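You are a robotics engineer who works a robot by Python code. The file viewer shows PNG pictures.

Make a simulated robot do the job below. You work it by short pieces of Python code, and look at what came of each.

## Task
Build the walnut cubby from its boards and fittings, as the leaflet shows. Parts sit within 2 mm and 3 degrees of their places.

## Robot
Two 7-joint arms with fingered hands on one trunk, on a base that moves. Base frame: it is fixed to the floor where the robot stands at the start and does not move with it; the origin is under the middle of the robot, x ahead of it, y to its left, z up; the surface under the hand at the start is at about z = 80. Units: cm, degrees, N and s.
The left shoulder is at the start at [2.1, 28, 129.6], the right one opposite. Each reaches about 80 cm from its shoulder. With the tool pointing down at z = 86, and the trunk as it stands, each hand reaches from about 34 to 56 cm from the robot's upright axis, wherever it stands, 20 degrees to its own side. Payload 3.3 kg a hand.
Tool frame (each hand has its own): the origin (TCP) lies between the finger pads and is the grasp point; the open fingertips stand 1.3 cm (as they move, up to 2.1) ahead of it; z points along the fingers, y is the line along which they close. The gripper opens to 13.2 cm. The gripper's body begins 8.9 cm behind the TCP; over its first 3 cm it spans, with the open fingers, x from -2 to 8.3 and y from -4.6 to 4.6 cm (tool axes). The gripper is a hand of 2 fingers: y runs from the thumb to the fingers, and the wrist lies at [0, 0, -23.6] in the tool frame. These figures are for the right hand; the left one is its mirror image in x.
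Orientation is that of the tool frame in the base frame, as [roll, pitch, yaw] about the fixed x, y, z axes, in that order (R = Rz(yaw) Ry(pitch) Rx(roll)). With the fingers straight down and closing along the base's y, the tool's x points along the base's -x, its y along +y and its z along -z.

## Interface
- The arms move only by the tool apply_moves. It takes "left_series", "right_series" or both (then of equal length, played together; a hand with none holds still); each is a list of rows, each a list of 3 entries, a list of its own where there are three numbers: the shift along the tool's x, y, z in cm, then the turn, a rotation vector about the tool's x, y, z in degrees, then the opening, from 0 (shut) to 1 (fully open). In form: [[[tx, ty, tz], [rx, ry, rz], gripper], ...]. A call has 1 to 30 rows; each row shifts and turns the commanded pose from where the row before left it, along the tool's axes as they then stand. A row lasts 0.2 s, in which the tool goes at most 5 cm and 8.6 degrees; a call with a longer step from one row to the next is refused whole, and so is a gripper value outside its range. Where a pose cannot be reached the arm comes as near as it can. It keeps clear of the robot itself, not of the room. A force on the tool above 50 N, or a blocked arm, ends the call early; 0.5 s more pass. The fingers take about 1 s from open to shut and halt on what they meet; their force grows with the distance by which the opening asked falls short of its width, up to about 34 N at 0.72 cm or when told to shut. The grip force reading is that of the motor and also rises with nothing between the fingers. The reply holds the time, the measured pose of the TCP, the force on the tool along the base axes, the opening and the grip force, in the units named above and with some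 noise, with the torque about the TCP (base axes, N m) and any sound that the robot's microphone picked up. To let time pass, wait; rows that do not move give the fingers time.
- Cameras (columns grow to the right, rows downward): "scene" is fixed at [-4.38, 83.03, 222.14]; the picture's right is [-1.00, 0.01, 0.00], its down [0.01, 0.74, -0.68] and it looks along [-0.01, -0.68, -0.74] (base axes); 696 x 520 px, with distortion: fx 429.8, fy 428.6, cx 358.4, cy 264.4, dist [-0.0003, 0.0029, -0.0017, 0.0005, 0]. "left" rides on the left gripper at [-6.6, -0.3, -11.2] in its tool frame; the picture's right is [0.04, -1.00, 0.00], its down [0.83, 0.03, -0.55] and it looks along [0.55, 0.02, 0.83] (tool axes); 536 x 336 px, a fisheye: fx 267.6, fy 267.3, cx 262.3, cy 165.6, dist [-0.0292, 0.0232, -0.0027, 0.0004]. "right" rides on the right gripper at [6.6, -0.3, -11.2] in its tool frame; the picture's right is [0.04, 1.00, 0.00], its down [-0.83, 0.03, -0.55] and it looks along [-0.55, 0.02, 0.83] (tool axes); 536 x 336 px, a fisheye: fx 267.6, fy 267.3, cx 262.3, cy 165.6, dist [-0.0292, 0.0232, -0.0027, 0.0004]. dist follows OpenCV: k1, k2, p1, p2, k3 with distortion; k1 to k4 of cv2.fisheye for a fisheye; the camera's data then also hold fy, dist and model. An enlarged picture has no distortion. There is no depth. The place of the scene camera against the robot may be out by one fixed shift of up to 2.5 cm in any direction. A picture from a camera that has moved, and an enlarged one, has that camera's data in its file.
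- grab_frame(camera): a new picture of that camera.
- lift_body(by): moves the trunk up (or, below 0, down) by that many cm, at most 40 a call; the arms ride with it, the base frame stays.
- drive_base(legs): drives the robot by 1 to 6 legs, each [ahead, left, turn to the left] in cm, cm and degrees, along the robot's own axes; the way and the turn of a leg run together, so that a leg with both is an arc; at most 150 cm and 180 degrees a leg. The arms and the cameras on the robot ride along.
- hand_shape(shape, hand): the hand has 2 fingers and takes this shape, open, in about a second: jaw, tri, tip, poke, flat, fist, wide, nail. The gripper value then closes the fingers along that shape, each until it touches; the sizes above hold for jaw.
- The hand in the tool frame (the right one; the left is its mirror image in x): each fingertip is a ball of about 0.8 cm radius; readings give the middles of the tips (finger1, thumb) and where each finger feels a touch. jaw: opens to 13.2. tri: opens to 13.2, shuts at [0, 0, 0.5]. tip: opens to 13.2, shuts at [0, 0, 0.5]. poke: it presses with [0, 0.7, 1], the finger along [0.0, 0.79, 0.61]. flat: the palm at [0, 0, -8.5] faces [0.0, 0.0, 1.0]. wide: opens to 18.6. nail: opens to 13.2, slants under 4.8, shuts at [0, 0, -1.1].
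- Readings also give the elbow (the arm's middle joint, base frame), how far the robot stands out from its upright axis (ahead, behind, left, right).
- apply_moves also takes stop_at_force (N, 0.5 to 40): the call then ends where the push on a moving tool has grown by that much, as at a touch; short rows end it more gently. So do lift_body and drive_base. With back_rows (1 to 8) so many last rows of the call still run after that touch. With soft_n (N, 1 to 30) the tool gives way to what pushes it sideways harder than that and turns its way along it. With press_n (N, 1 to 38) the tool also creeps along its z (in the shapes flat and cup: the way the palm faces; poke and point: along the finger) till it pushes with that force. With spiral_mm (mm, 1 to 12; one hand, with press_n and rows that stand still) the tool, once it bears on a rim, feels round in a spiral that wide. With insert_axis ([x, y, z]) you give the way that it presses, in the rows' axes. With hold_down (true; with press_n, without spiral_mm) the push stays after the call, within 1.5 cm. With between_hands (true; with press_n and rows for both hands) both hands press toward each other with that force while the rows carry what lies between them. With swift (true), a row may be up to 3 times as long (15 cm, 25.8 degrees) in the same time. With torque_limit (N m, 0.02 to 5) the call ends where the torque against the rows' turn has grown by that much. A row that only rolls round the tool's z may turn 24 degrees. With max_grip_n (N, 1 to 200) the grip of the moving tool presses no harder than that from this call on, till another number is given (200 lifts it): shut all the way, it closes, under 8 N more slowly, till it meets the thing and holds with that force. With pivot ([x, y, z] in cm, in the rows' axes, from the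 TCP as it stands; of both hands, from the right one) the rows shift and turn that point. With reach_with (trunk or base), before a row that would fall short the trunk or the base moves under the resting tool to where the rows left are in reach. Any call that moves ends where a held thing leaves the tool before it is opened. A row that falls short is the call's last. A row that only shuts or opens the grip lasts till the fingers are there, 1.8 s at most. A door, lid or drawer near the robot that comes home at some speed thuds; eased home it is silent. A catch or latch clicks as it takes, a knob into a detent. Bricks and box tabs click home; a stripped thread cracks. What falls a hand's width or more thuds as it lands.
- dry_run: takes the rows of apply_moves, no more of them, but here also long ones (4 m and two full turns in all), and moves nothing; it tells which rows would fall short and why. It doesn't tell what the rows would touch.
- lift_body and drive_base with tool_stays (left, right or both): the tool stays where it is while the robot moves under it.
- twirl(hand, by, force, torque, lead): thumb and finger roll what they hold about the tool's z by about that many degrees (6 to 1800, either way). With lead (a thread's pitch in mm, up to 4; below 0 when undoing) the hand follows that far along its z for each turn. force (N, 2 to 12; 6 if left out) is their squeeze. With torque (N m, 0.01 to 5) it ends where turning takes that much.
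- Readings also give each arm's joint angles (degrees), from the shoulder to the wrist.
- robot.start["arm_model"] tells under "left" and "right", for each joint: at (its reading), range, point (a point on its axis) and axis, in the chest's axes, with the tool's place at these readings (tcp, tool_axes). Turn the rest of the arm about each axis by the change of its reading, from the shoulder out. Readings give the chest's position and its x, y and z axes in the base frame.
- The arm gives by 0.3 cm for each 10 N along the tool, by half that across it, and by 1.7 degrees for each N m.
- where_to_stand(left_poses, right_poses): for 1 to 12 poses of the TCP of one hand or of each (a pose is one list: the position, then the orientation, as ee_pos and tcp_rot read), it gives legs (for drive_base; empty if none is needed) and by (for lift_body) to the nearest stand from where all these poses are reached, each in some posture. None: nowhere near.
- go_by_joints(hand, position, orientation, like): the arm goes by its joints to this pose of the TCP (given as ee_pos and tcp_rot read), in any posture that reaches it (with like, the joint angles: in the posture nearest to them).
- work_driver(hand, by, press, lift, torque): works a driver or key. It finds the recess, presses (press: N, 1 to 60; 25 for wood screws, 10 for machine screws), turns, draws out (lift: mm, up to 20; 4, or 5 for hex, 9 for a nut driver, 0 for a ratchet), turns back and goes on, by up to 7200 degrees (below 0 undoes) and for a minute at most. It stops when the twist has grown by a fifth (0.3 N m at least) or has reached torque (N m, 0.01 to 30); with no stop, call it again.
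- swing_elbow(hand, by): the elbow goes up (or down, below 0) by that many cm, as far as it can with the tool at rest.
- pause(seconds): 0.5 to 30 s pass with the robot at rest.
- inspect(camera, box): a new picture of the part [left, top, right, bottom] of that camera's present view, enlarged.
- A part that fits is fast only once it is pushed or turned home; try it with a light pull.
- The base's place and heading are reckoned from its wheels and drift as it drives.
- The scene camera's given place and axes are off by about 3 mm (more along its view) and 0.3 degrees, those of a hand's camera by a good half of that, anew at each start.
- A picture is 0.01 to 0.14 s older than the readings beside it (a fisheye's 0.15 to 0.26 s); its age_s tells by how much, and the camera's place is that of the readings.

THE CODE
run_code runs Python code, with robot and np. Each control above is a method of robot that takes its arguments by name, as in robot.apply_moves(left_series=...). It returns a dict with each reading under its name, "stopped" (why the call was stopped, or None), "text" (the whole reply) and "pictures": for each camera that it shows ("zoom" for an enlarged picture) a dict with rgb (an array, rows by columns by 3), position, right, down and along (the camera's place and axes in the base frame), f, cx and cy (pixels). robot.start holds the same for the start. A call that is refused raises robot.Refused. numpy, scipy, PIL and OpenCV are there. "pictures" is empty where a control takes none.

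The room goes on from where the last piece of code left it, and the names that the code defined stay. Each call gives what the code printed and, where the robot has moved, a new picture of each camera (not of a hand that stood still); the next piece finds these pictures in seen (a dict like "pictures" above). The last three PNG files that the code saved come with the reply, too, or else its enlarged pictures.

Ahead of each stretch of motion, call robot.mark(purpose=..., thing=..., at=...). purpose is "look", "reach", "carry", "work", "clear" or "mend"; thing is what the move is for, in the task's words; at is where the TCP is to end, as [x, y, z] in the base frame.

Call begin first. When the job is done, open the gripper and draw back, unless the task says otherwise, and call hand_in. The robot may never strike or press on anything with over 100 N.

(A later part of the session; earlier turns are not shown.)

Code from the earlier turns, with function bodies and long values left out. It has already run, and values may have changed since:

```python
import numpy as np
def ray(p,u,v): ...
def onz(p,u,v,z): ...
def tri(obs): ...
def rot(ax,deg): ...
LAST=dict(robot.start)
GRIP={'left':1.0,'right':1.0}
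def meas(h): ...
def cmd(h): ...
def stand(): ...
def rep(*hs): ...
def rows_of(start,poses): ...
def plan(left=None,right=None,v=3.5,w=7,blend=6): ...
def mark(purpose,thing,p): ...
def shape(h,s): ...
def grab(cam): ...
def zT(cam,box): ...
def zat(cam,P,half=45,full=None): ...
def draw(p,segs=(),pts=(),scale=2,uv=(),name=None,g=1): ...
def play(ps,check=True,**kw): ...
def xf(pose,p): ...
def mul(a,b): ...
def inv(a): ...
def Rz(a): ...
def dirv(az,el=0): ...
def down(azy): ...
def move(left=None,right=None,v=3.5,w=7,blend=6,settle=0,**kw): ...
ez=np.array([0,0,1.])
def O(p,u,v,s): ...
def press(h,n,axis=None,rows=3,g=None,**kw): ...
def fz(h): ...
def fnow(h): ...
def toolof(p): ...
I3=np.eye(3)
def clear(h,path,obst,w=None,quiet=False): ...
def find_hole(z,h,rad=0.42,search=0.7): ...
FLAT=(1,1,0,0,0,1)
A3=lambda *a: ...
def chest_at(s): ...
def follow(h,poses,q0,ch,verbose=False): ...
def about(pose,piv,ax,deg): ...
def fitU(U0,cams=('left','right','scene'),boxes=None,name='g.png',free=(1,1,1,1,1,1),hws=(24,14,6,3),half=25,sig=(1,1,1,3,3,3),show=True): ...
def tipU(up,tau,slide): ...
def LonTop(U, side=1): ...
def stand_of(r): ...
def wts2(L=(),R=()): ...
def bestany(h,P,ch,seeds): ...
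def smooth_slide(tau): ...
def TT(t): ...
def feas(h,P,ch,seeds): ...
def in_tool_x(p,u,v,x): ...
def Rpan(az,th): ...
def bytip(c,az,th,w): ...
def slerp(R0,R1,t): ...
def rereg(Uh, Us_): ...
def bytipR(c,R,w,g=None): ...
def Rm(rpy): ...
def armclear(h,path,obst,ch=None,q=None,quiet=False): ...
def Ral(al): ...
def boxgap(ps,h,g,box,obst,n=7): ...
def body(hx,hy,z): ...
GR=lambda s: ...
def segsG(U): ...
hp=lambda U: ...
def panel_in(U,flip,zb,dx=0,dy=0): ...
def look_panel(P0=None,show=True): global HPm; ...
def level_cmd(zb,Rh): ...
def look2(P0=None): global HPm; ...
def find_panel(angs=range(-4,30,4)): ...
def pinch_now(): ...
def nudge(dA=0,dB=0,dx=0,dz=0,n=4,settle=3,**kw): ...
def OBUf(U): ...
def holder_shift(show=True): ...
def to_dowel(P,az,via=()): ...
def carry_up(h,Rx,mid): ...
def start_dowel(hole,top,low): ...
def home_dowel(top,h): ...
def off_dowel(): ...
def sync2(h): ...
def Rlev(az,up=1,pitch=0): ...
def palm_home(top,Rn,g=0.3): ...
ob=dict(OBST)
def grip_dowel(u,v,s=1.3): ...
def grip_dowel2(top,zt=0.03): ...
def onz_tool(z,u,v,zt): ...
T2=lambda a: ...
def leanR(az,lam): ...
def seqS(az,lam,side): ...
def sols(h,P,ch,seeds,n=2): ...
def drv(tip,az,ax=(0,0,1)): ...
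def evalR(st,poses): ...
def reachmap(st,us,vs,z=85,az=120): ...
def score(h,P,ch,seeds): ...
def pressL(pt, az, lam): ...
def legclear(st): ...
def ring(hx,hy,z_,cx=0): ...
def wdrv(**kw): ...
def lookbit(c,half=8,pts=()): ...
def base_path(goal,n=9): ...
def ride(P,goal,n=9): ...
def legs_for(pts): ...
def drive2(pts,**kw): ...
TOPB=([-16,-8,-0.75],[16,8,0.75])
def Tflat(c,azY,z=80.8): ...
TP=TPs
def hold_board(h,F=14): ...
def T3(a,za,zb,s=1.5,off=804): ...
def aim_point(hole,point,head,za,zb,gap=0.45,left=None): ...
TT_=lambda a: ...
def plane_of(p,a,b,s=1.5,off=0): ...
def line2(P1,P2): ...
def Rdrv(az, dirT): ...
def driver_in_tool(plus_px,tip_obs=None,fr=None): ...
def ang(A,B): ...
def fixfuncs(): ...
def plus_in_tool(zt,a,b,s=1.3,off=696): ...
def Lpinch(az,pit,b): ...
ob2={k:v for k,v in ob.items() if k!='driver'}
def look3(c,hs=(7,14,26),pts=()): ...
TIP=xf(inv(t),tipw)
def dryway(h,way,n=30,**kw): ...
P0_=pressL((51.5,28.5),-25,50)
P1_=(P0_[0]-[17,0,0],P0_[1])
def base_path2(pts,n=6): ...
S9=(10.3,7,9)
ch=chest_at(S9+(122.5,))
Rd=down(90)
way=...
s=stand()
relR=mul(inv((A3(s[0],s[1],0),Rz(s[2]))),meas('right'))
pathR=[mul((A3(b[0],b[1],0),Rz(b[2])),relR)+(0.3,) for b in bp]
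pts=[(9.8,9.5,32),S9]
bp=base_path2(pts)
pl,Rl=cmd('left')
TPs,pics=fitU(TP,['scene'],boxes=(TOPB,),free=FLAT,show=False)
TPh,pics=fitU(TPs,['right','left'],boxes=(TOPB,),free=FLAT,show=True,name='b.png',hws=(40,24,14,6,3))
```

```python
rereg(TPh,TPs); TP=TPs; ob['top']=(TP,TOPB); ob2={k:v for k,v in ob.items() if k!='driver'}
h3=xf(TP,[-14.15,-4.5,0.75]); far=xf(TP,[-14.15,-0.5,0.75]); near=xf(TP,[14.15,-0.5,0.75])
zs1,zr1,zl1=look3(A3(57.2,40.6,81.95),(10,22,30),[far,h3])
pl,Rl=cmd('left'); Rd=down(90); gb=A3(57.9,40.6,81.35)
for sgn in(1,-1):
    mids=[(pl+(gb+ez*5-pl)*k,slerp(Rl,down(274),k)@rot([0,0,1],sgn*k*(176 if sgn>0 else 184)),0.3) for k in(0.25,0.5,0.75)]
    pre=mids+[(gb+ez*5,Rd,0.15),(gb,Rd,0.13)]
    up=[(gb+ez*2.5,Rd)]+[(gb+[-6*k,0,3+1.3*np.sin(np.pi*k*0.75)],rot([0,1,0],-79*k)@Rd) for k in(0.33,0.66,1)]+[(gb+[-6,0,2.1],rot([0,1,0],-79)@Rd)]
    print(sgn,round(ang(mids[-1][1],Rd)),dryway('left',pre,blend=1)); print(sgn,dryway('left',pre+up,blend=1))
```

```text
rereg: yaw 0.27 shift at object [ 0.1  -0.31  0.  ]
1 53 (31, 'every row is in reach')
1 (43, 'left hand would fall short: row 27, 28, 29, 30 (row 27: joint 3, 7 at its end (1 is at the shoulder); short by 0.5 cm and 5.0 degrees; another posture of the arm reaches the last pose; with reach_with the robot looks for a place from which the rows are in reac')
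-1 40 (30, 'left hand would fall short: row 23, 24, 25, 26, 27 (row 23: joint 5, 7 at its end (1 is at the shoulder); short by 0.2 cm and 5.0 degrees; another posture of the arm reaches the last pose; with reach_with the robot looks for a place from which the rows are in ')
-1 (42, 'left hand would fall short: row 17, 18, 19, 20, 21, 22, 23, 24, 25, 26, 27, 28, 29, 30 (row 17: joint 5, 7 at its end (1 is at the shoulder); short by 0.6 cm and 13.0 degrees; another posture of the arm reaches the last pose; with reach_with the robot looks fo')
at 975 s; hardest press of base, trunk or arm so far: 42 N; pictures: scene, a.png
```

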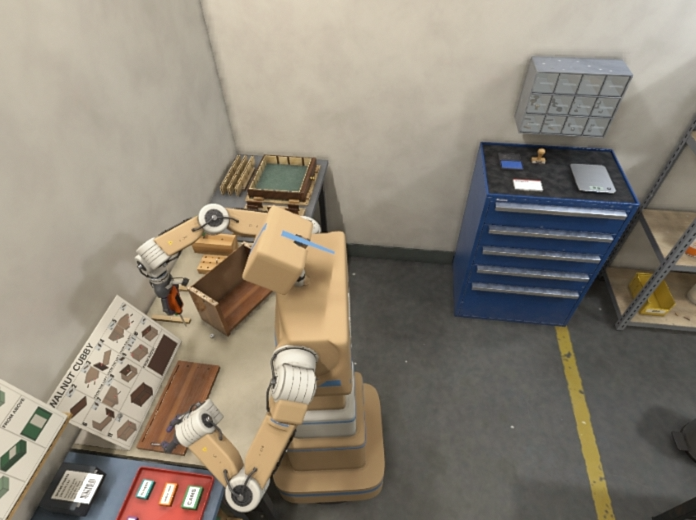

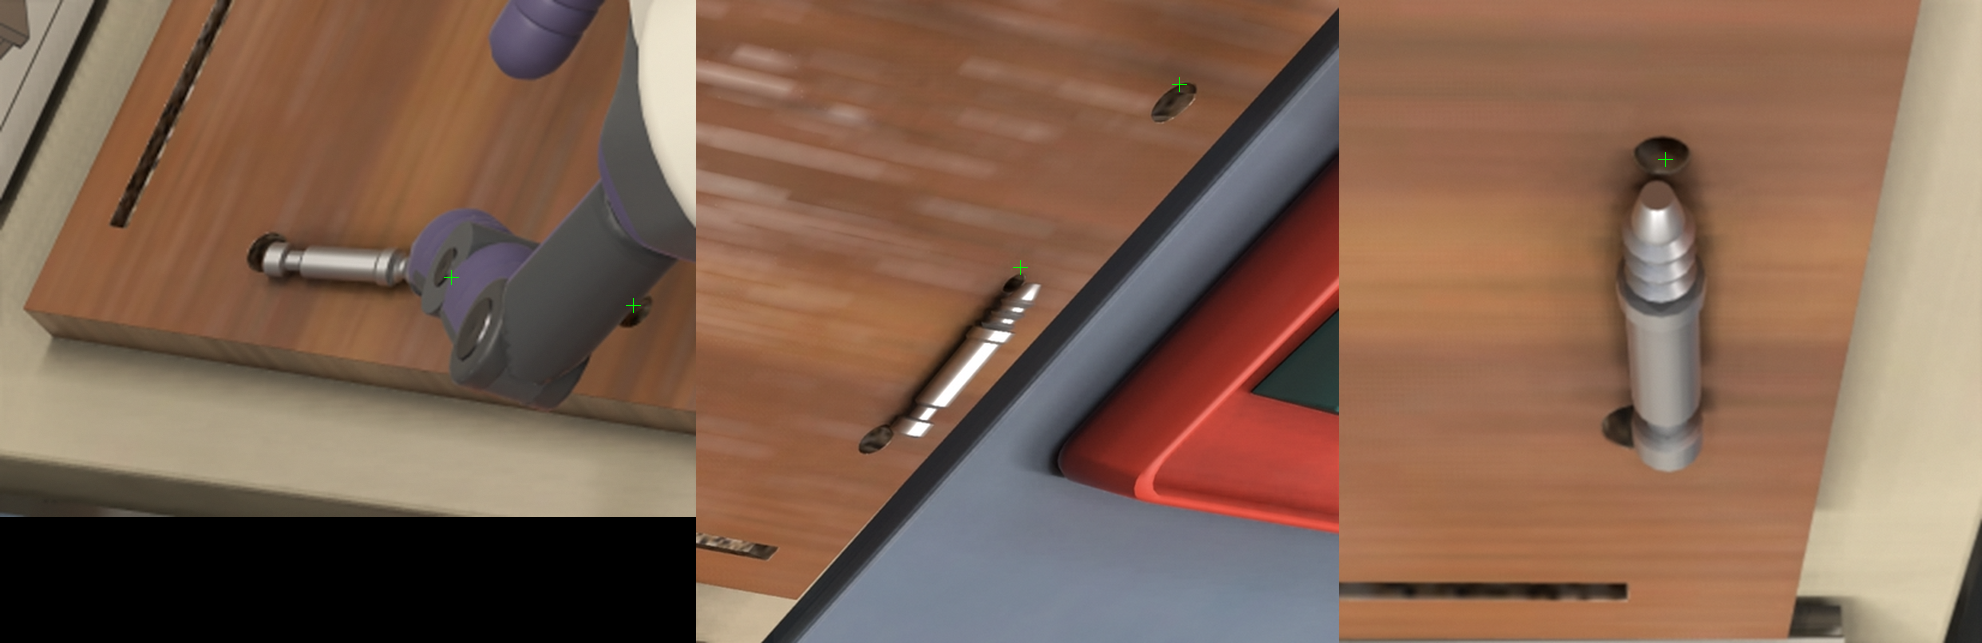

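```python
pt_,e=tri([O(zr1,1032-696,287,1.2),O(zl1,1656-1339,196,1.2)]); hd_,e2=tri([O(zs1,265,259,1),O(zr1,912-696,433,1.2),O(zl1,1668-1339,447,1.2)]); print(pt_,e,hd_,e2)
ab=(hd_-pt_); azb=np.degrees(np.arctan2(ab[1],ab[0])); print(azb,np.linalg.norm(ab))
Rd=down(90+azb); gb=np.r_[(pt_+ab/np.linalg.norm(ab)*2.35)[:2],81.35]
def prepath():
    pl,Rl=cmd('left'); return [(pl+(gb+ez*5-pl)*k,slerp(Rl,down(270+azb),k)@rot([0,0,1],k*180),0.3) for k in(0.25,0.5,0.75)]+[(gb+ez*5,Rd,0.15)]
def uppath(azf,pit=11,p0=None):
    p0=gb if p0 is None else p0
    Rk=lambda k:Rz((azf-azb)*k)@rot(dirv(90+azb),-(90-pit)*k)@Rd
    Re=Rk(1); pe=h3+ez*0.5-Re@A3(2.35,0,-0.55)
    return [(p0+ez*2.0,Rd)]+[(p0+(pe-p0)*k*[1,1,0]+ez*(2.0+(pe[2]+0.8-p0[2]-2.0)*k+0.6*np.sin(np.pi*k)),Rk(k)) for k in(0.33,0.66,1)]+[(pe-ez*1.0,Re)]
print((Rd@A3(1,0,0)).round(2))
for azf in(-60,-40,-20,15,30):
    print(azf,dryway('left',prepath()+[(gb,Rd,0.13)]+uppath(azf),blend=1))
```

```text
[55.6  40.55 81.86] [0.177, 0.177] [59.25 40.69 81.87] [0.061, 0.179, 0.15]
2.1142267000366055 3.656930777747207
[-1.   -0.04  0.  ]
-60 (45, 'left hand would fall short: row 26, 27, 28, 29, 30 (row 26: joint 3, 7 at its end (1 is at the shoulder); short by 1.0 cm and 14.0 degrees; another posture of the arm reaches the last pose; with reach_with the robot looks for a place from which the rows are in')
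-40 (44, 'left hand would fall short: row 26, 27, 28, 29, 30 (row 26: joint 3, 7 at its end (1 is at the shoulder); short by 0.4 cm and 4.0 degrees; another posture of the arm reaches the last pose; with reach_with the robot looks for a place from which the rows are in ')
-20 (43, 'left hand would fall short: row 27, 28, 29, 30 (row 27: joint 3, 7 at its end (1 is at the shoulder); short by 0.7 cm and 10.0 degrees; another posture of the arm reaches the last pose; with reach_with the robot looks for a place from which the rows are in rea')
15 (42, 'left hand would fall short: row 28, 29, 30 (row 28: joint 3, 7 at its end (1 is at the shoulder); short by 0.8 cm and 8.0 degrees; another posture of the arm reaches the last pose; with reach_with the robot looks for a place from which the rows are in reach)')
30 (43, 'every row is in reach')
at 975 s; hardest press of base, trunk or arm so far: 42 N; pictures: scene
```

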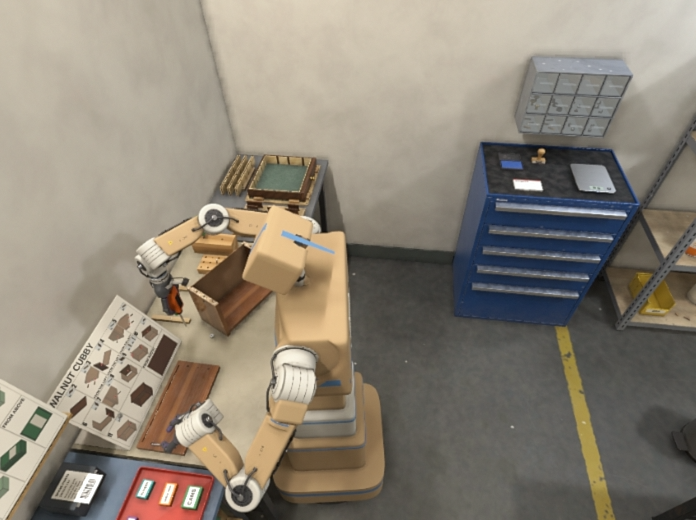

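```python
shape('left','nail')
pl,Rl=cmd('left'); way=prepath(); way=[(w[0]+ez*1.5,w[1],g_) for w,g_ in zip(way,(0.6,0.3,0.2,0.14))]+[(gb+ez*2.0,Rd,0.135)]
ps=plan(left=way,v=3.5,w=8,blend=1.5); ps['left']+=[ps['left'][-1]]*2
clear('left',ps['left'],ob2); armclear('left',ps['left'][::2],ob2); play(ps); rep('left'); print(LAST['left_fingertips'])
t=toolof(grab('left')); zs1,zr1,zl1=look3(A3(57.5,40.6,82.3),(10,22,50),[xf(t,[0,0,t[0][2]-81.9])]); print(t[0])
```

```text
>> hardest press of base, trunk or arm so far: 42 N
left {'table': (1.9, 26, [-0.0, 1.7, 0.5]), 'top': (0.4, 26, [-0.0, -1.7, 0.5])}
left arm {}
>> hardest press of base, trunk or arm so far: 42 N
L p [58.27 40.71 83.38] z [-0.002, -0.0, -1.0] y [-0.039, 0.999, -0.0] | lag [0.32 0.07 0.03] [-0.   0.1  0.1] | F [0.2 0.1 0. ] M [0.05 0.02 0.03] open 1.87 grip 0.1 q [  88    4 -128   30  -65   30 -152]
t 982.5 stand [ 10.37   7.17   8.32 122.59] stopped None
[[0.0, 1.74, -1.15], [0.01, -1.81, -1.13]]
[58.4  40.74 83.21]
at 982 s; hardest press of base, trunk or arm so far: 42 N; pictures: scene, left, a.png
```

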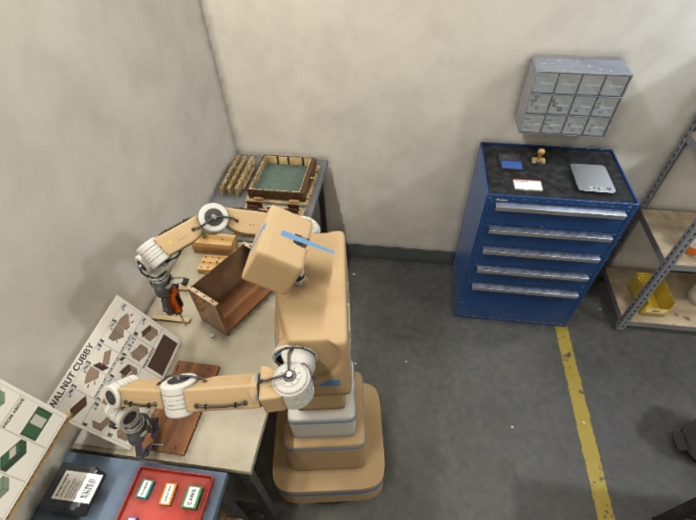

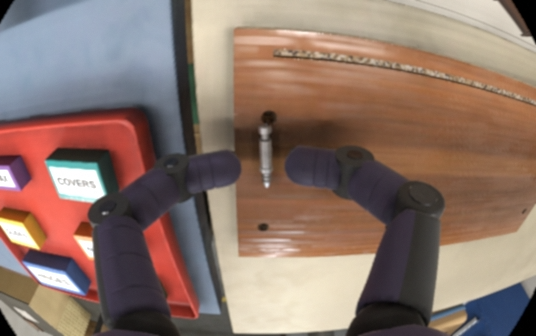

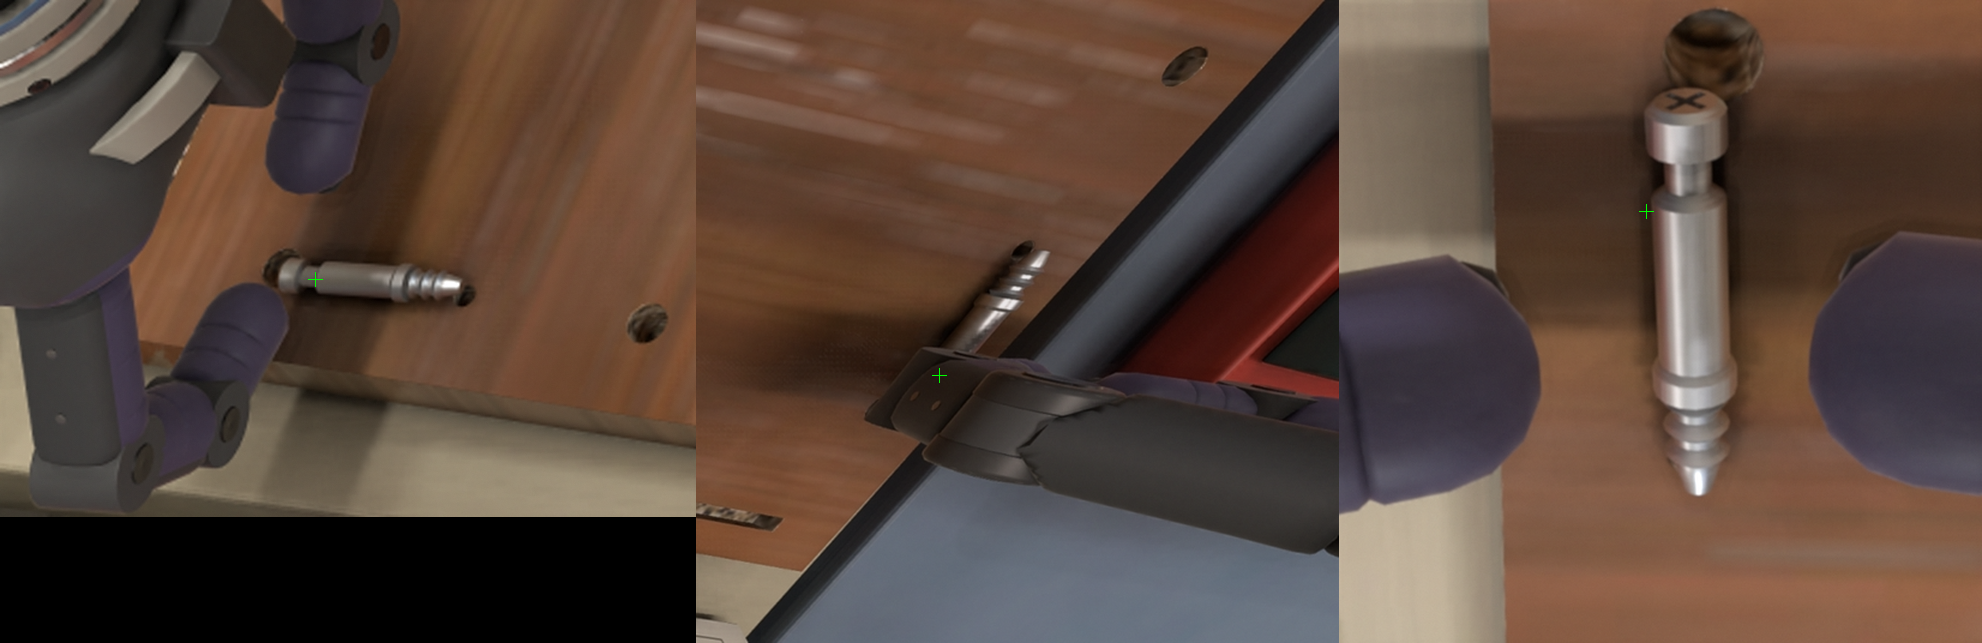

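```python
t=toolof(zl1); sh=onz(zl1,(1691-1339)/1.2,283/1.2,81.9); s_t=xf(inv(t),sh); print(s_t)
h3L=find_hole(zat('left',[h3],16),h3,rad=0.42); print('h3 by left',h3L,h3)
p,R=cmd('left'); d_=R@A3(s_t[0],s_t[1]+0.2,0); q=p+d_; q[2]+=81.75-t[0][2]
move(left=[(np.r_[q[:2],q[2]+0.7],R,0.13),(q,R,0.125)],v=0.6,blend=0.3,settle=1); t=toolof(grab('left')); print(xf(inv(t),sh),t[0],fnow('left'))
press('left',3,rows=3); print(toolof(grab('left'))[0],LAST.get('left_touch'))
zl1=zT('left',[228,110,298,190]); draw(zl1,scale=1.3,name='a.png')
```

```text
[ 0.7  -0.35  1.31]
h3 by left (None, None) [51.33 40.64 81.55]
>> hardest press of base, trunk or arm so far: 42 N
[-0.23 -0.11 -0.06] [57.48 40.46 81.84] [ 0.21 -0.08  0.3 ]
>> hardest press of base, trunk or arm so far: 42 N
pressed [ 0.01 -0.01 -0.35] mean [0.09, -0.12, -0.04]
[57.33 40.4  81.49] None
at 985 s; hardest press of base, trunk or arm so far: 42 N; pictures: scene, left, a.png
```

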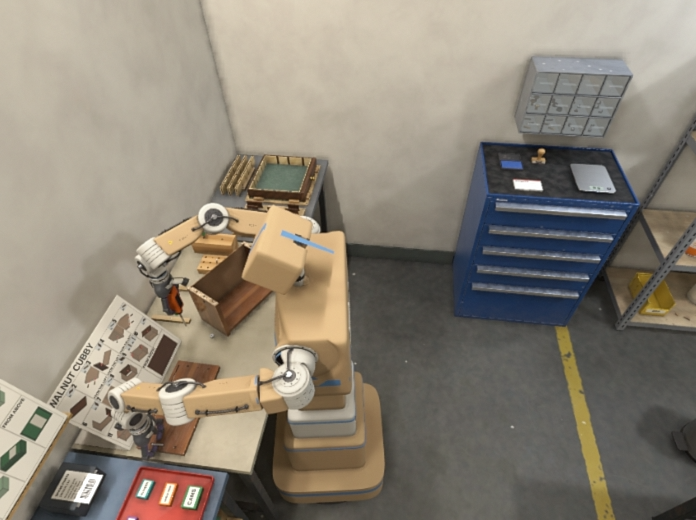

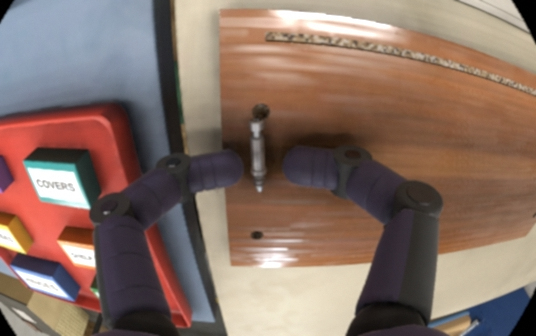

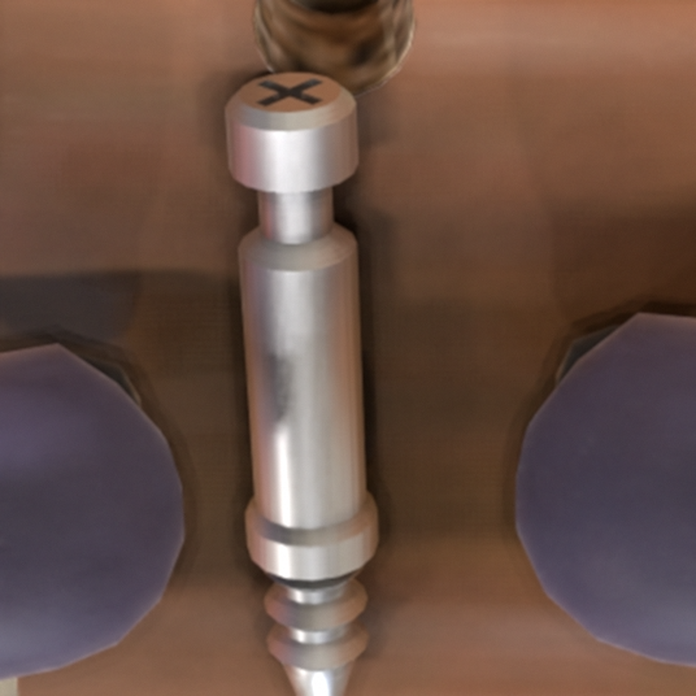

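```python
p,R=cmd('left'); q=p+R@A3(-0.3,0.2,0)
play({'left':[(q,R,GRIP['left'])]*4},check=False,press_n=3); print(toolof(grab('left'))[0],LAST.get('left_touch'),LAST.get('left_mean force'),fnow('left'))
zl1=zT('left',[228,110,298,190]); draw(zl1,scale=1.3,name='a.png')
```

```text
>> hardest press of base, trunk or arm so far: 42 N
[57.78 40.59 81.14] [None, [-0.01, -1.72, -0.26]] [0.2, -0.03, 0.29] [-0.77 -0.29  0.9 ]
at 986 s; hardest press of base, trunk or arm so far: 42 N; pictures: scene, left, a.png
```

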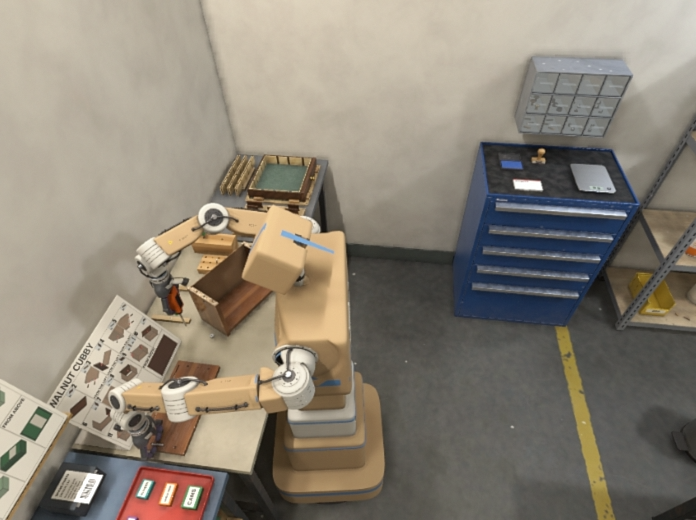

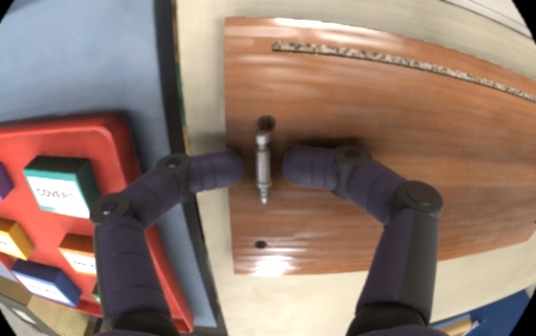

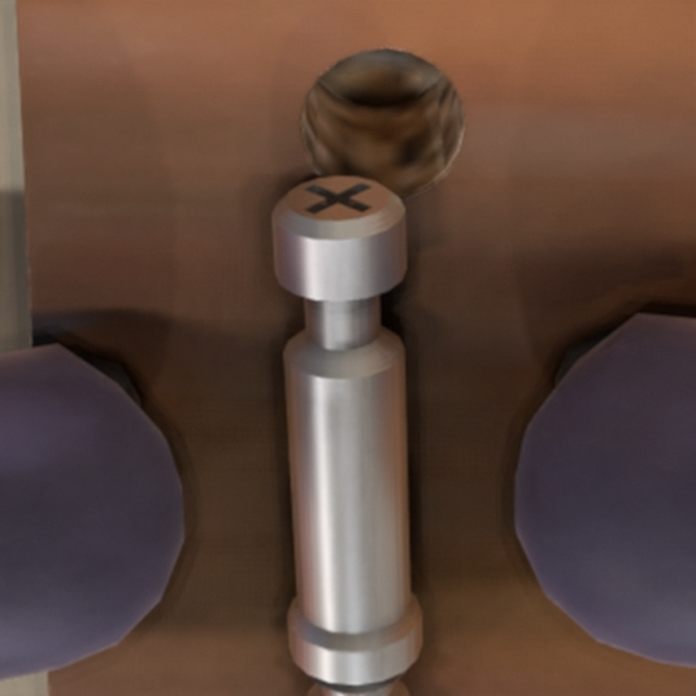

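```python
press('left',3,rows=2); r=press('left',3,rows=3,g=0.0,max_grip_n=4); print(LAST['left_opening'],LAST['left_grip_force'],LAST.get('left_touch'),LAST['left_fingertips'])
za=zT('left',[228,110,298,200])
p,R=cmd('left'); mark('carry','cam bolt',h3+ez*2)
r=move(left=[(p+ez*1.3,R,0.0)],v=0.8); rep('left'); print(LAST.get('left_touch'))
zs1,zr1,zl1=look3(A3(57.5,40.6,83),(10,22,50))
```

```text
>> hardest press of base, trunk or arm so far: 42 N
pressed [0.01 0.01 0.02] mean [-0.73, -0.01, 3.19]
>> hardest press of base, trunk or arm so far: 42 N
pressed [ 0.01  0.03 -0.05] mean [0.06, -0.15, 3.09]
0.32 3.8 [[-0.04, 0.14, -0.77], [-0.02, -0.67, -0.59]] [[0.02, 0.77, -1.23], [0.02, -1.08, -1.25]]
>> hardest press of base, trunk or arm so far: 42 N
L p [57.69 40.58 82.5 ] z [0.0, -0.0, -1.0] y [-0.039, 0.999, -0.0] | lag [ 0.04 -0.08  0.02] [ 0.  0. -0.] | F [0.2 0.8 0.5] M [ 0.   -0.01  0.01] open 0.21 grip 4.2 q [  87    6 -125   34  -65   26 -151]
t 989.8 stand [ 10.37   7.17   8.42 122.59] stopped None
[[-0.02, 0.13, -0.67], [-0.02, -0.43, -0.75]]
at 990 s; hardest press of base, trunk or arm so far: 42 N; pictures: scene, left, a.png
```

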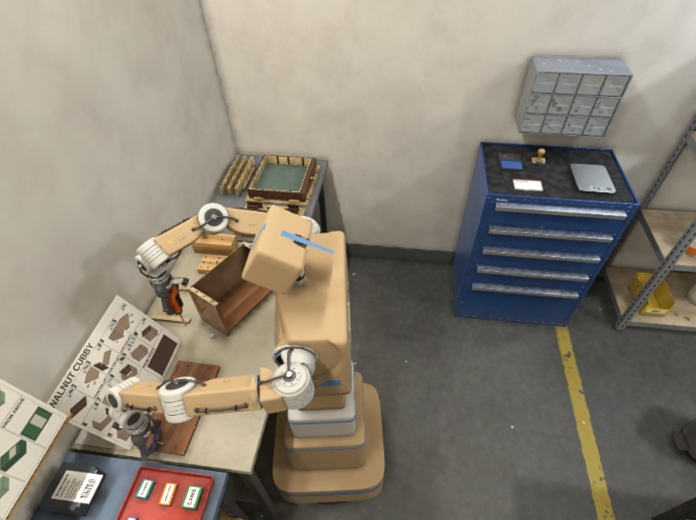

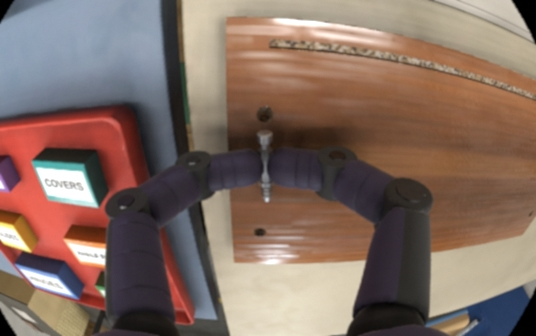

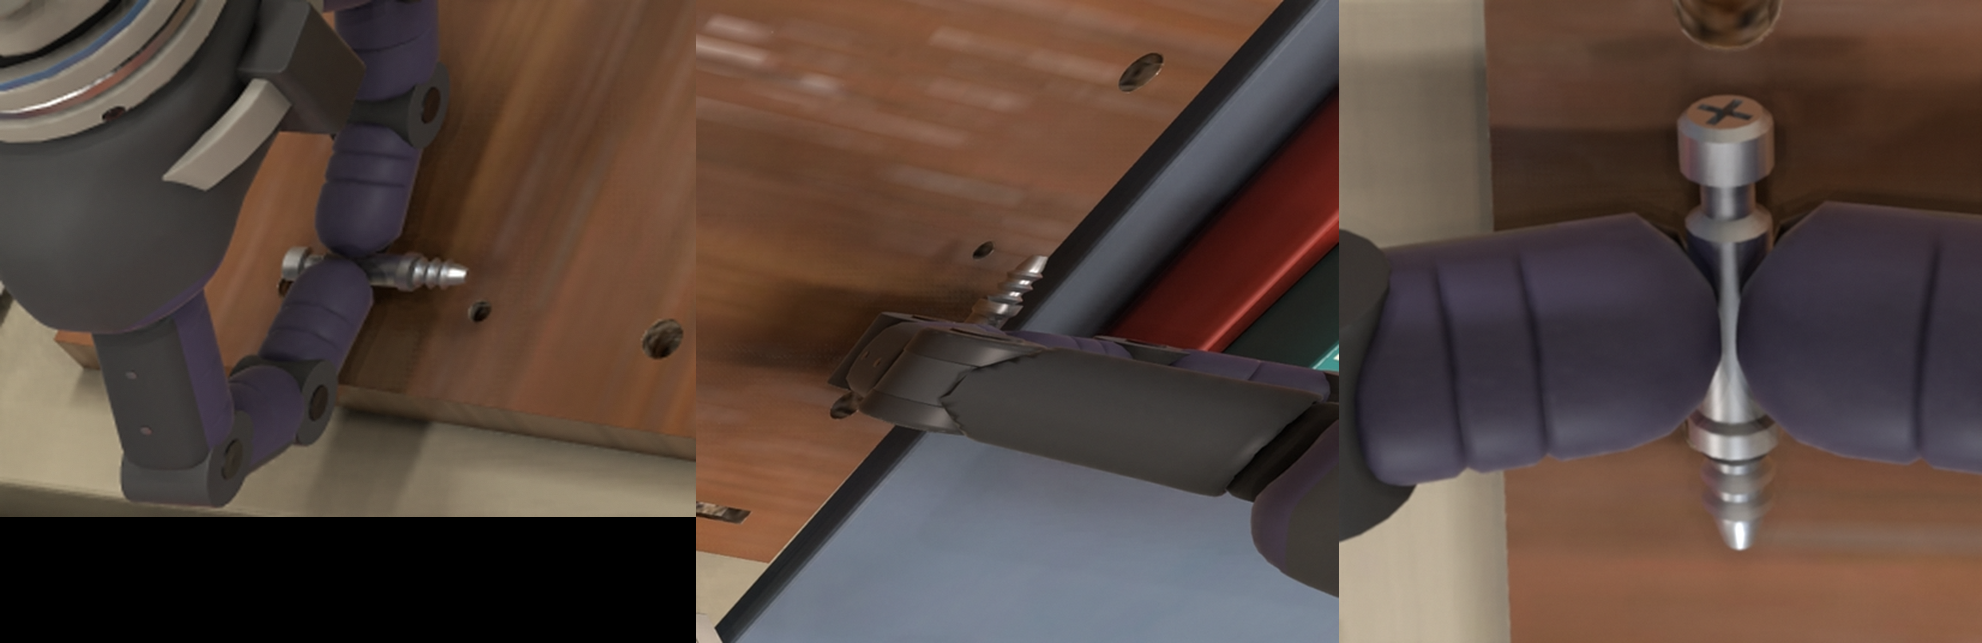

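```python
t=toolof(zl1); pw,e=tri([O(zs1,466,273,1),O(zr1,1041-696,257,1.2),O(zl1,1739-1339,548,1.2)]); hw,e2=tri([O(zs1,284,262,1),O(zl1,1724-1339,111,1.2)])
pT=xf(inv(t),pw); hT=xf(inv(t),hw); print(pT,e,hT,e2)
pT2=onz_tool(zl1,(1739-1339)/1.2,548/1.2,-0.6); hT2=onz_tool(zl1,(1724-1339)/1.2,111/1.2,-0.6); print(pT2,hT2,np.linalg.norm(pT2-hT2))
p,R=cmd('left')
def uppath2(azf,pit):
    Rk=lambda k:Rz((azf-azb)*k)@rot(dirv(90+azb),-(90-pit)*k)@R
    Re=Rk(1); p0=p+R@pT2; pe=h3+ez*0.55
    return [(p0+(pe-p0)*k+ez*(0.9*np.sin(np.pi*k)+0.3*(k<1))-Rk(k)@pT2,Rk(k),0.0) for k in(0.25,0.5,0.75,1)]
for azf,pit in[(30,11),(20,11),(40,11)]:
    w_=uppath2(azf,pit); print(azf,dryway('left',w_+[(w_[-1][0]-ez*1.2,w_[-1][1])],blend=1,w=8.3))
```

```text
[ 2.36 -0.21 -0.64] [0.116, 0.035, 0.125] [-1.51 -0.21 -0.49] [0.151, 0.151]
[ 2.44 -0.33 -0.6 ] [-1.5  -0.36 -0.6 ] 3.945344717251927
30 (13, 'every row is in reach')
20 (13, 'every row is in reach')
40 (13, 'every row is in reach')
at 990 s; hardest press of base, trunk or arm so far: 42 N; pictures: scene
```

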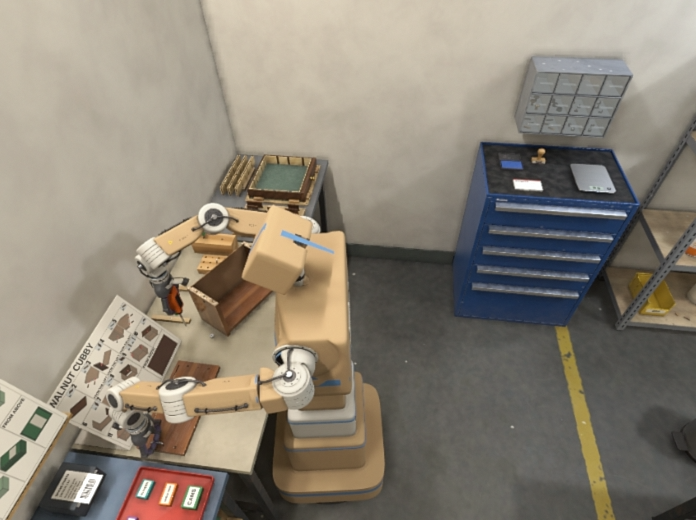

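```python
w_=uppath2(30,11); ps=plan(left=w_,v=3,w=8.0,blend=0.5); ps['left']+=[ps['left'][-1]]*1
clear('left',[(x[0]-x[1][:,2]*1.6,x[1],0.05) for x in ps['left']],ob2); armclear('left',ps['left'][::2],ob2)
play(ps,check=False); rep('left'); print(LAST.get('left_touch')); t=toolof(grab('left')); print(xf(t,pT2)-h3)
zs1,zr1,zl1=look3(h3+ez*1.0,(7,12,40),[h3,xf(t,pT2)])
```

```text
left {'table': (2.8, 13, [3.0, -0.3, -13.5]), 'top': (1.4, 0, [-0.0, -1.1, 0.5])}
left arm {'table': (3.8, 6)}
>> hardest press of base, trunk or arm so far: 42 N
L p [52.05 41.44 84.34] z [0.851, 0.488, -0.194] y [-0.498, 0.867, -0.003] | lag [-0.03 -0.02 -0.04] [-0.2  0.1 -0.2] | F [-0.7 -0.1  0.5] M [ 0.02  0.01 -0.01] open 0.1 grip 3.6 q [  65   20 -128   96  -33 -108 -100]
t 993.4 stand [ 10.37   7.17   8.42 122.77] stopped None
[[-0.06, 0.11, -0.49], [0.04, -0.45, -0.56]]
[0.17 0.   0.51]
at 993 s; hardest press of base, trunk or arm so far: 42 N; pictures: scene, left, a.png
```

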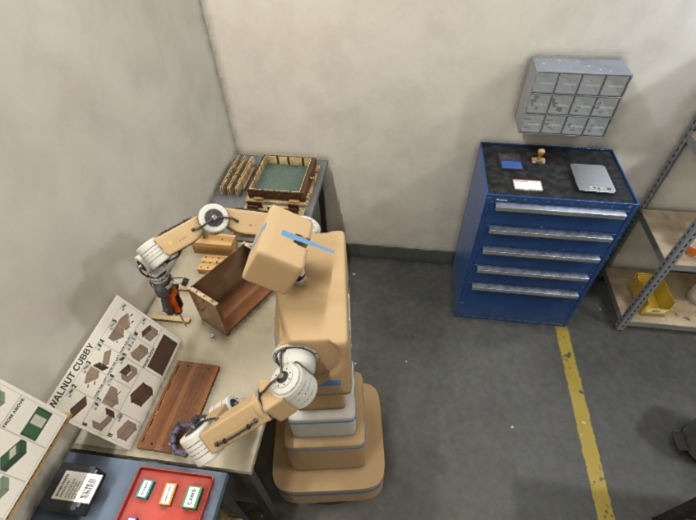

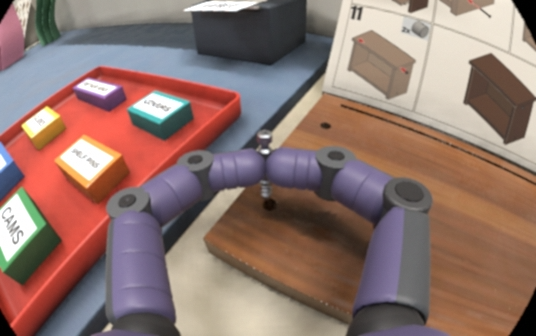

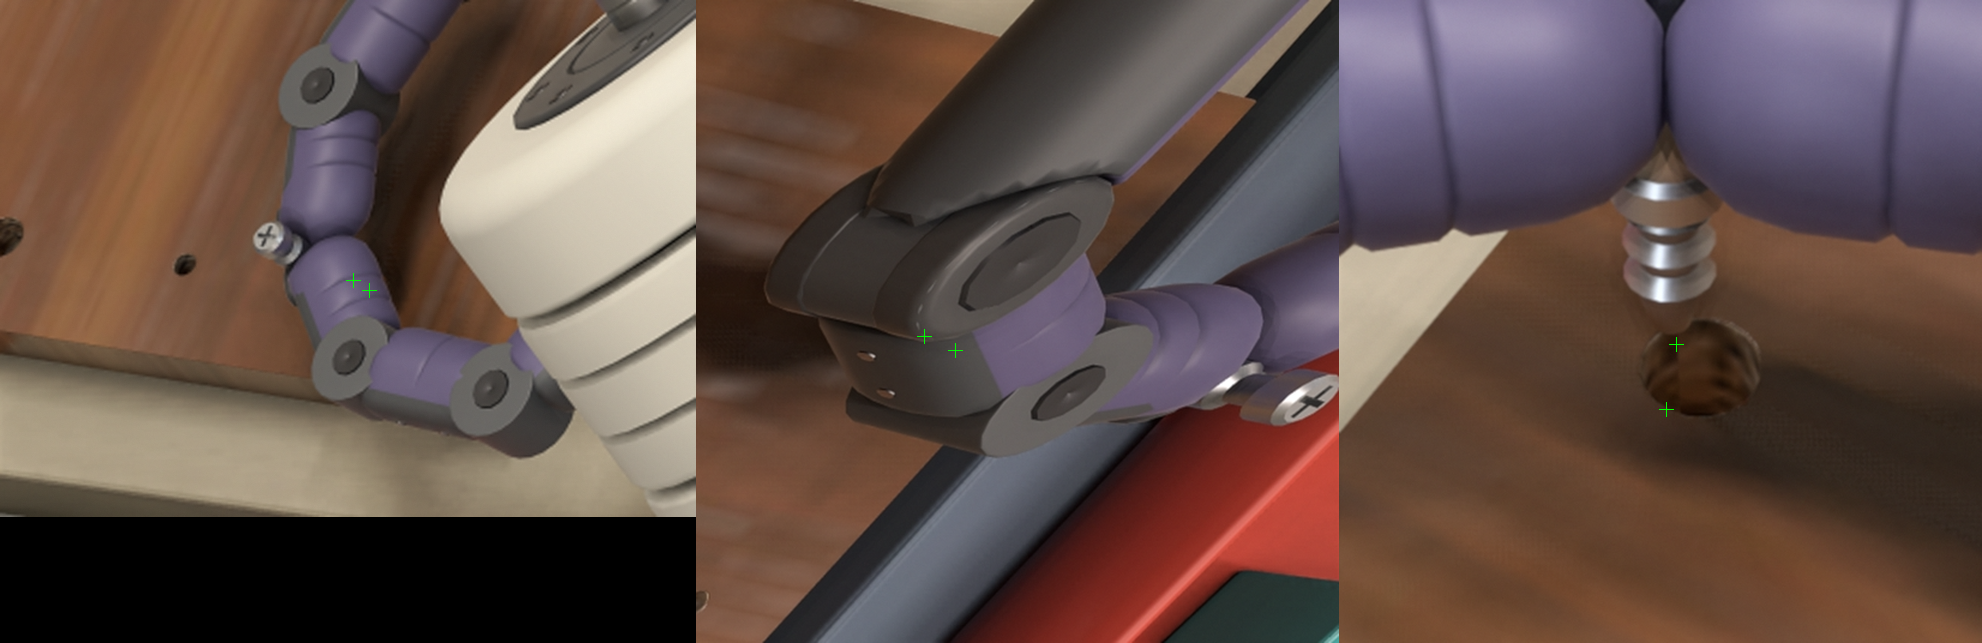

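```python
zh=zT('left',[244,114,284,154]); t=toolof(zl1)
o,d=ray(zl1,(1700-1339)/1.2,368/1.2); dl=(h3-o)-d*((h3-o)@d); print('shift',dl)
w_h=np.linalg.norm(ray(zl1,(1640-1339)/1.2,368/1.2)[1]-ray(zl1,(1760-1339)/1.2,368/1.2)[1]); print('hole dist by size',0.8/w_h,'by frame',(h3-o)@d)
wc=np.linalg.norm(ray(zl1,(1622-1339)/1.2,272/1.2)[1]-ray(zl1,(1716-1339)/1.2,272/1.2)[1]); print('crest size',wc*np.linalg.norm(xf(t,pT2-[0.5,0,0])-o))
op,dp=ray(zl1,(1673-1339)/1.2,325/1.2); op=op+dl
os_,ds=ray(zs1,266,237); ax_=t[1]@A3(1,0,0)
sol=np.linalg.lstsq(np.c_[dp,-ds],os_+ax_*3.88-op,rcond=None); P_=op+dp*sol[0][0]; print('point-hole',P_-h3,sol[1],'in tool',t[1].T@(P_-h3),'PT',xf(inv(t),P_-dl))
```

```text
shift [-0.3   0.09 -0.16]
hole dist by size 14.02994176204383 by frame 14.034132685546709
crest size 0.602125425502724
point-hole [-0.11  0.13  0.51] [0.] in tool [-0.5   0.17 -0.13] PT [ 2.28 -0.32 -0.6 ]
at 993 s; hardest press of base, trunk or arm so far: 42 N; pictures: 2036_zoom.png
```

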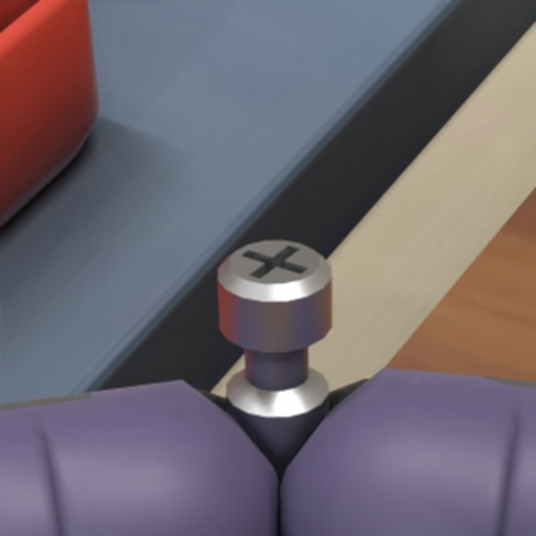

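```python
p,R=cmd('left'); c_=A3(0.11,-0.13,0)
r=move(left=[(p+c_-ez*0.3,R,0.0),(p+c_-ez*0.7,R,0.0),(p+c_-ez*1.35-dirv(30)*0.12,R,0.0)],v=0.45,blend=0.1,stop_at_force=3.5); rep('left'); print(LAST.get('left_touch'))
zs1,zr1,zl1=look3(h3+ez*1.0,(7,12,40))
```

```text
>> hardest press of base, trunk or arm so far: 42 N
L p [52.06 41.25 82.96] z [0.851, 0.488, -0.194] y [-0.498, 0.867, -0.003] | lag [-0.02 -0.02 -0.07] [-0.2  0.1 -0.2] | F [0.2 0.5 0.1] M [0.01 0.01 0.02] open 0.1 grip 4.2 q [  64   18 -130   92  -32 -106  -99]
t 995.0 stand [ 10.37   7.17   8.42 122.77] stopped None
[[-0.04, 0.09, -0.42], [0.02, -0.39, -0.46]]
at 995 s; hardest press of base, trunk or arm so far: 42 N; pictures: scene, left, a.png
```

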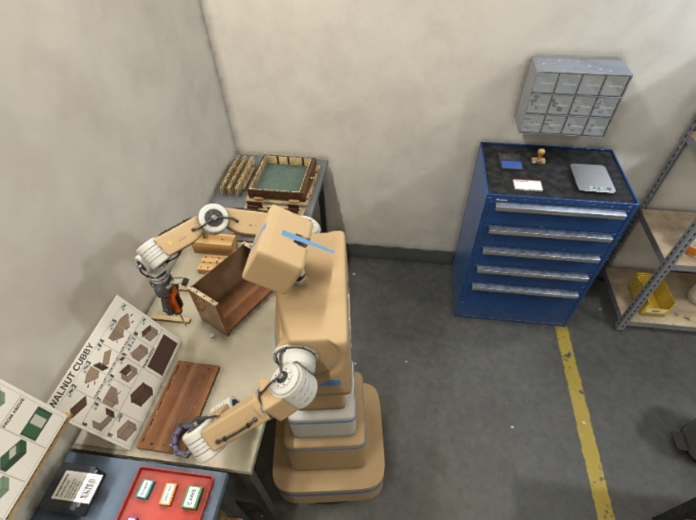

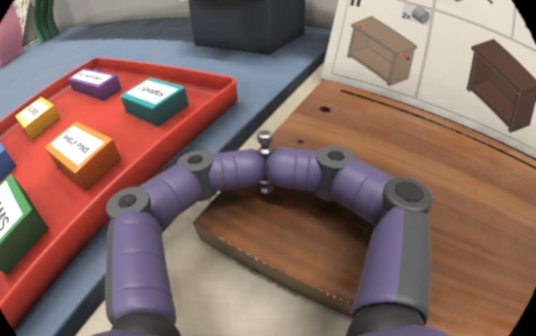

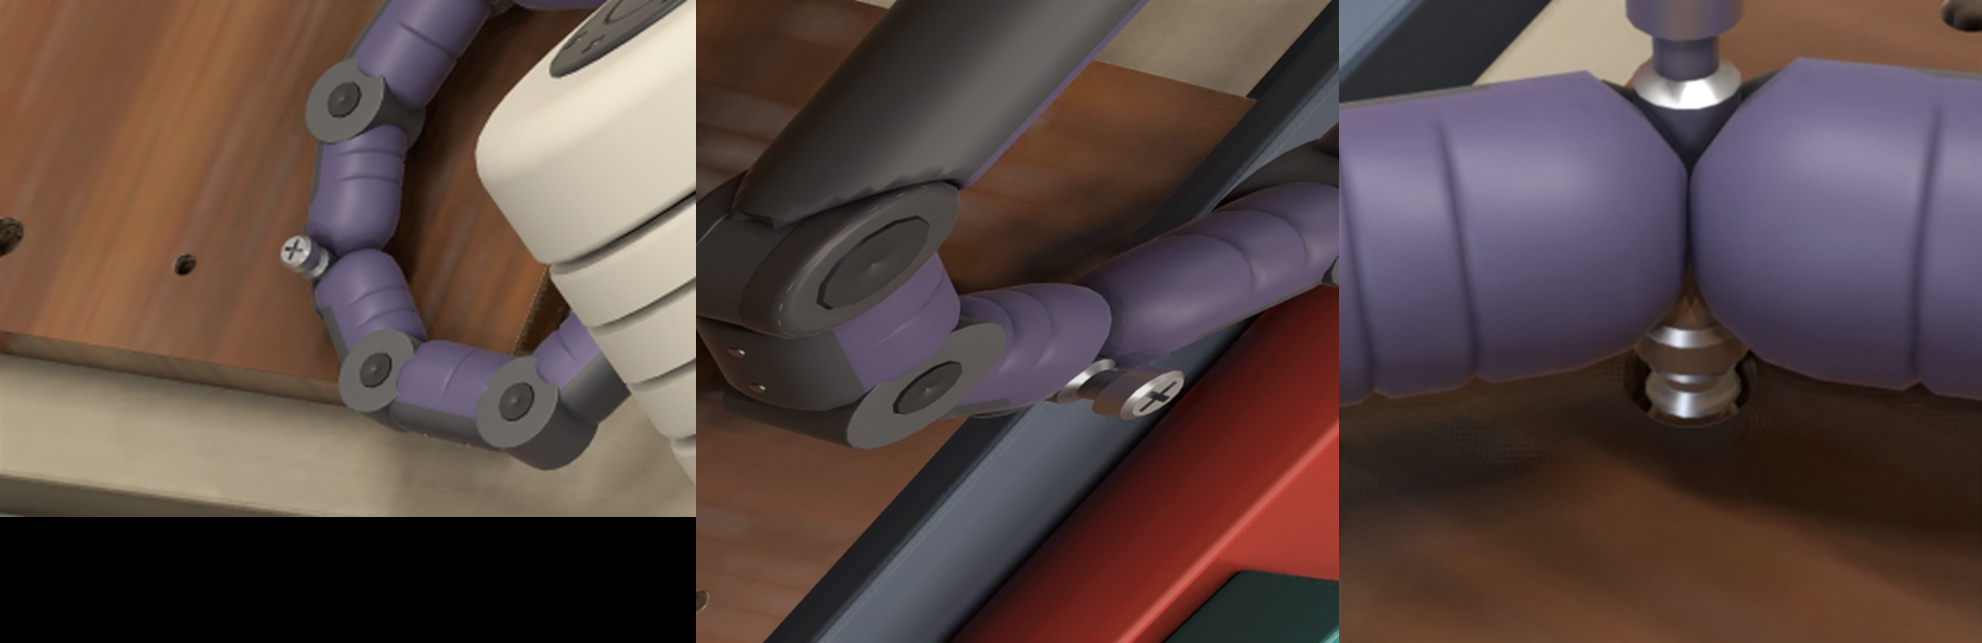

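```python
rep()
h3=A3(51.33,40.64,81.55)
zs_,zr_,zl_=look3(h3+ez*1.2,hs=(10,30,40))
s=grab('scene'); draw(s,scale=2,name='b.png')
```

```text
L p [52.06 41.25 82.96] z [0.851, 0.488, -0.194] y [-0.498, 0.867, -0.003] | lag [-0.02 -0.02 -0.07] [-0.2  0.1 -0.2] | F [0.2 0.5 0.1] M [0.01 0.01 0.02] open 0.1 grip 4.2 q [  64   18 -130   92  -32 -106  -99]
R p [ 61.68  -0.39 101.63] z [-0.002, -0.0, -1.0] y [-0.091, 0.996, -0.0] | lag [ 0.16 -0.01 -0.02] [ 0.  -0.1  0.1] | F [-0.5 -0.9 -3.3] M [0.04 0.   0.  ] open 3.64 grip 34.0 q [ 115   -2 -128   53  -73   42   57]
t 995.0 stand [ 10.37   7.17   8.42 122.77] stopped None
at 995 s; hardest press of base, trunk or arm so far: 42 N; pictures: a.png, b.png
```

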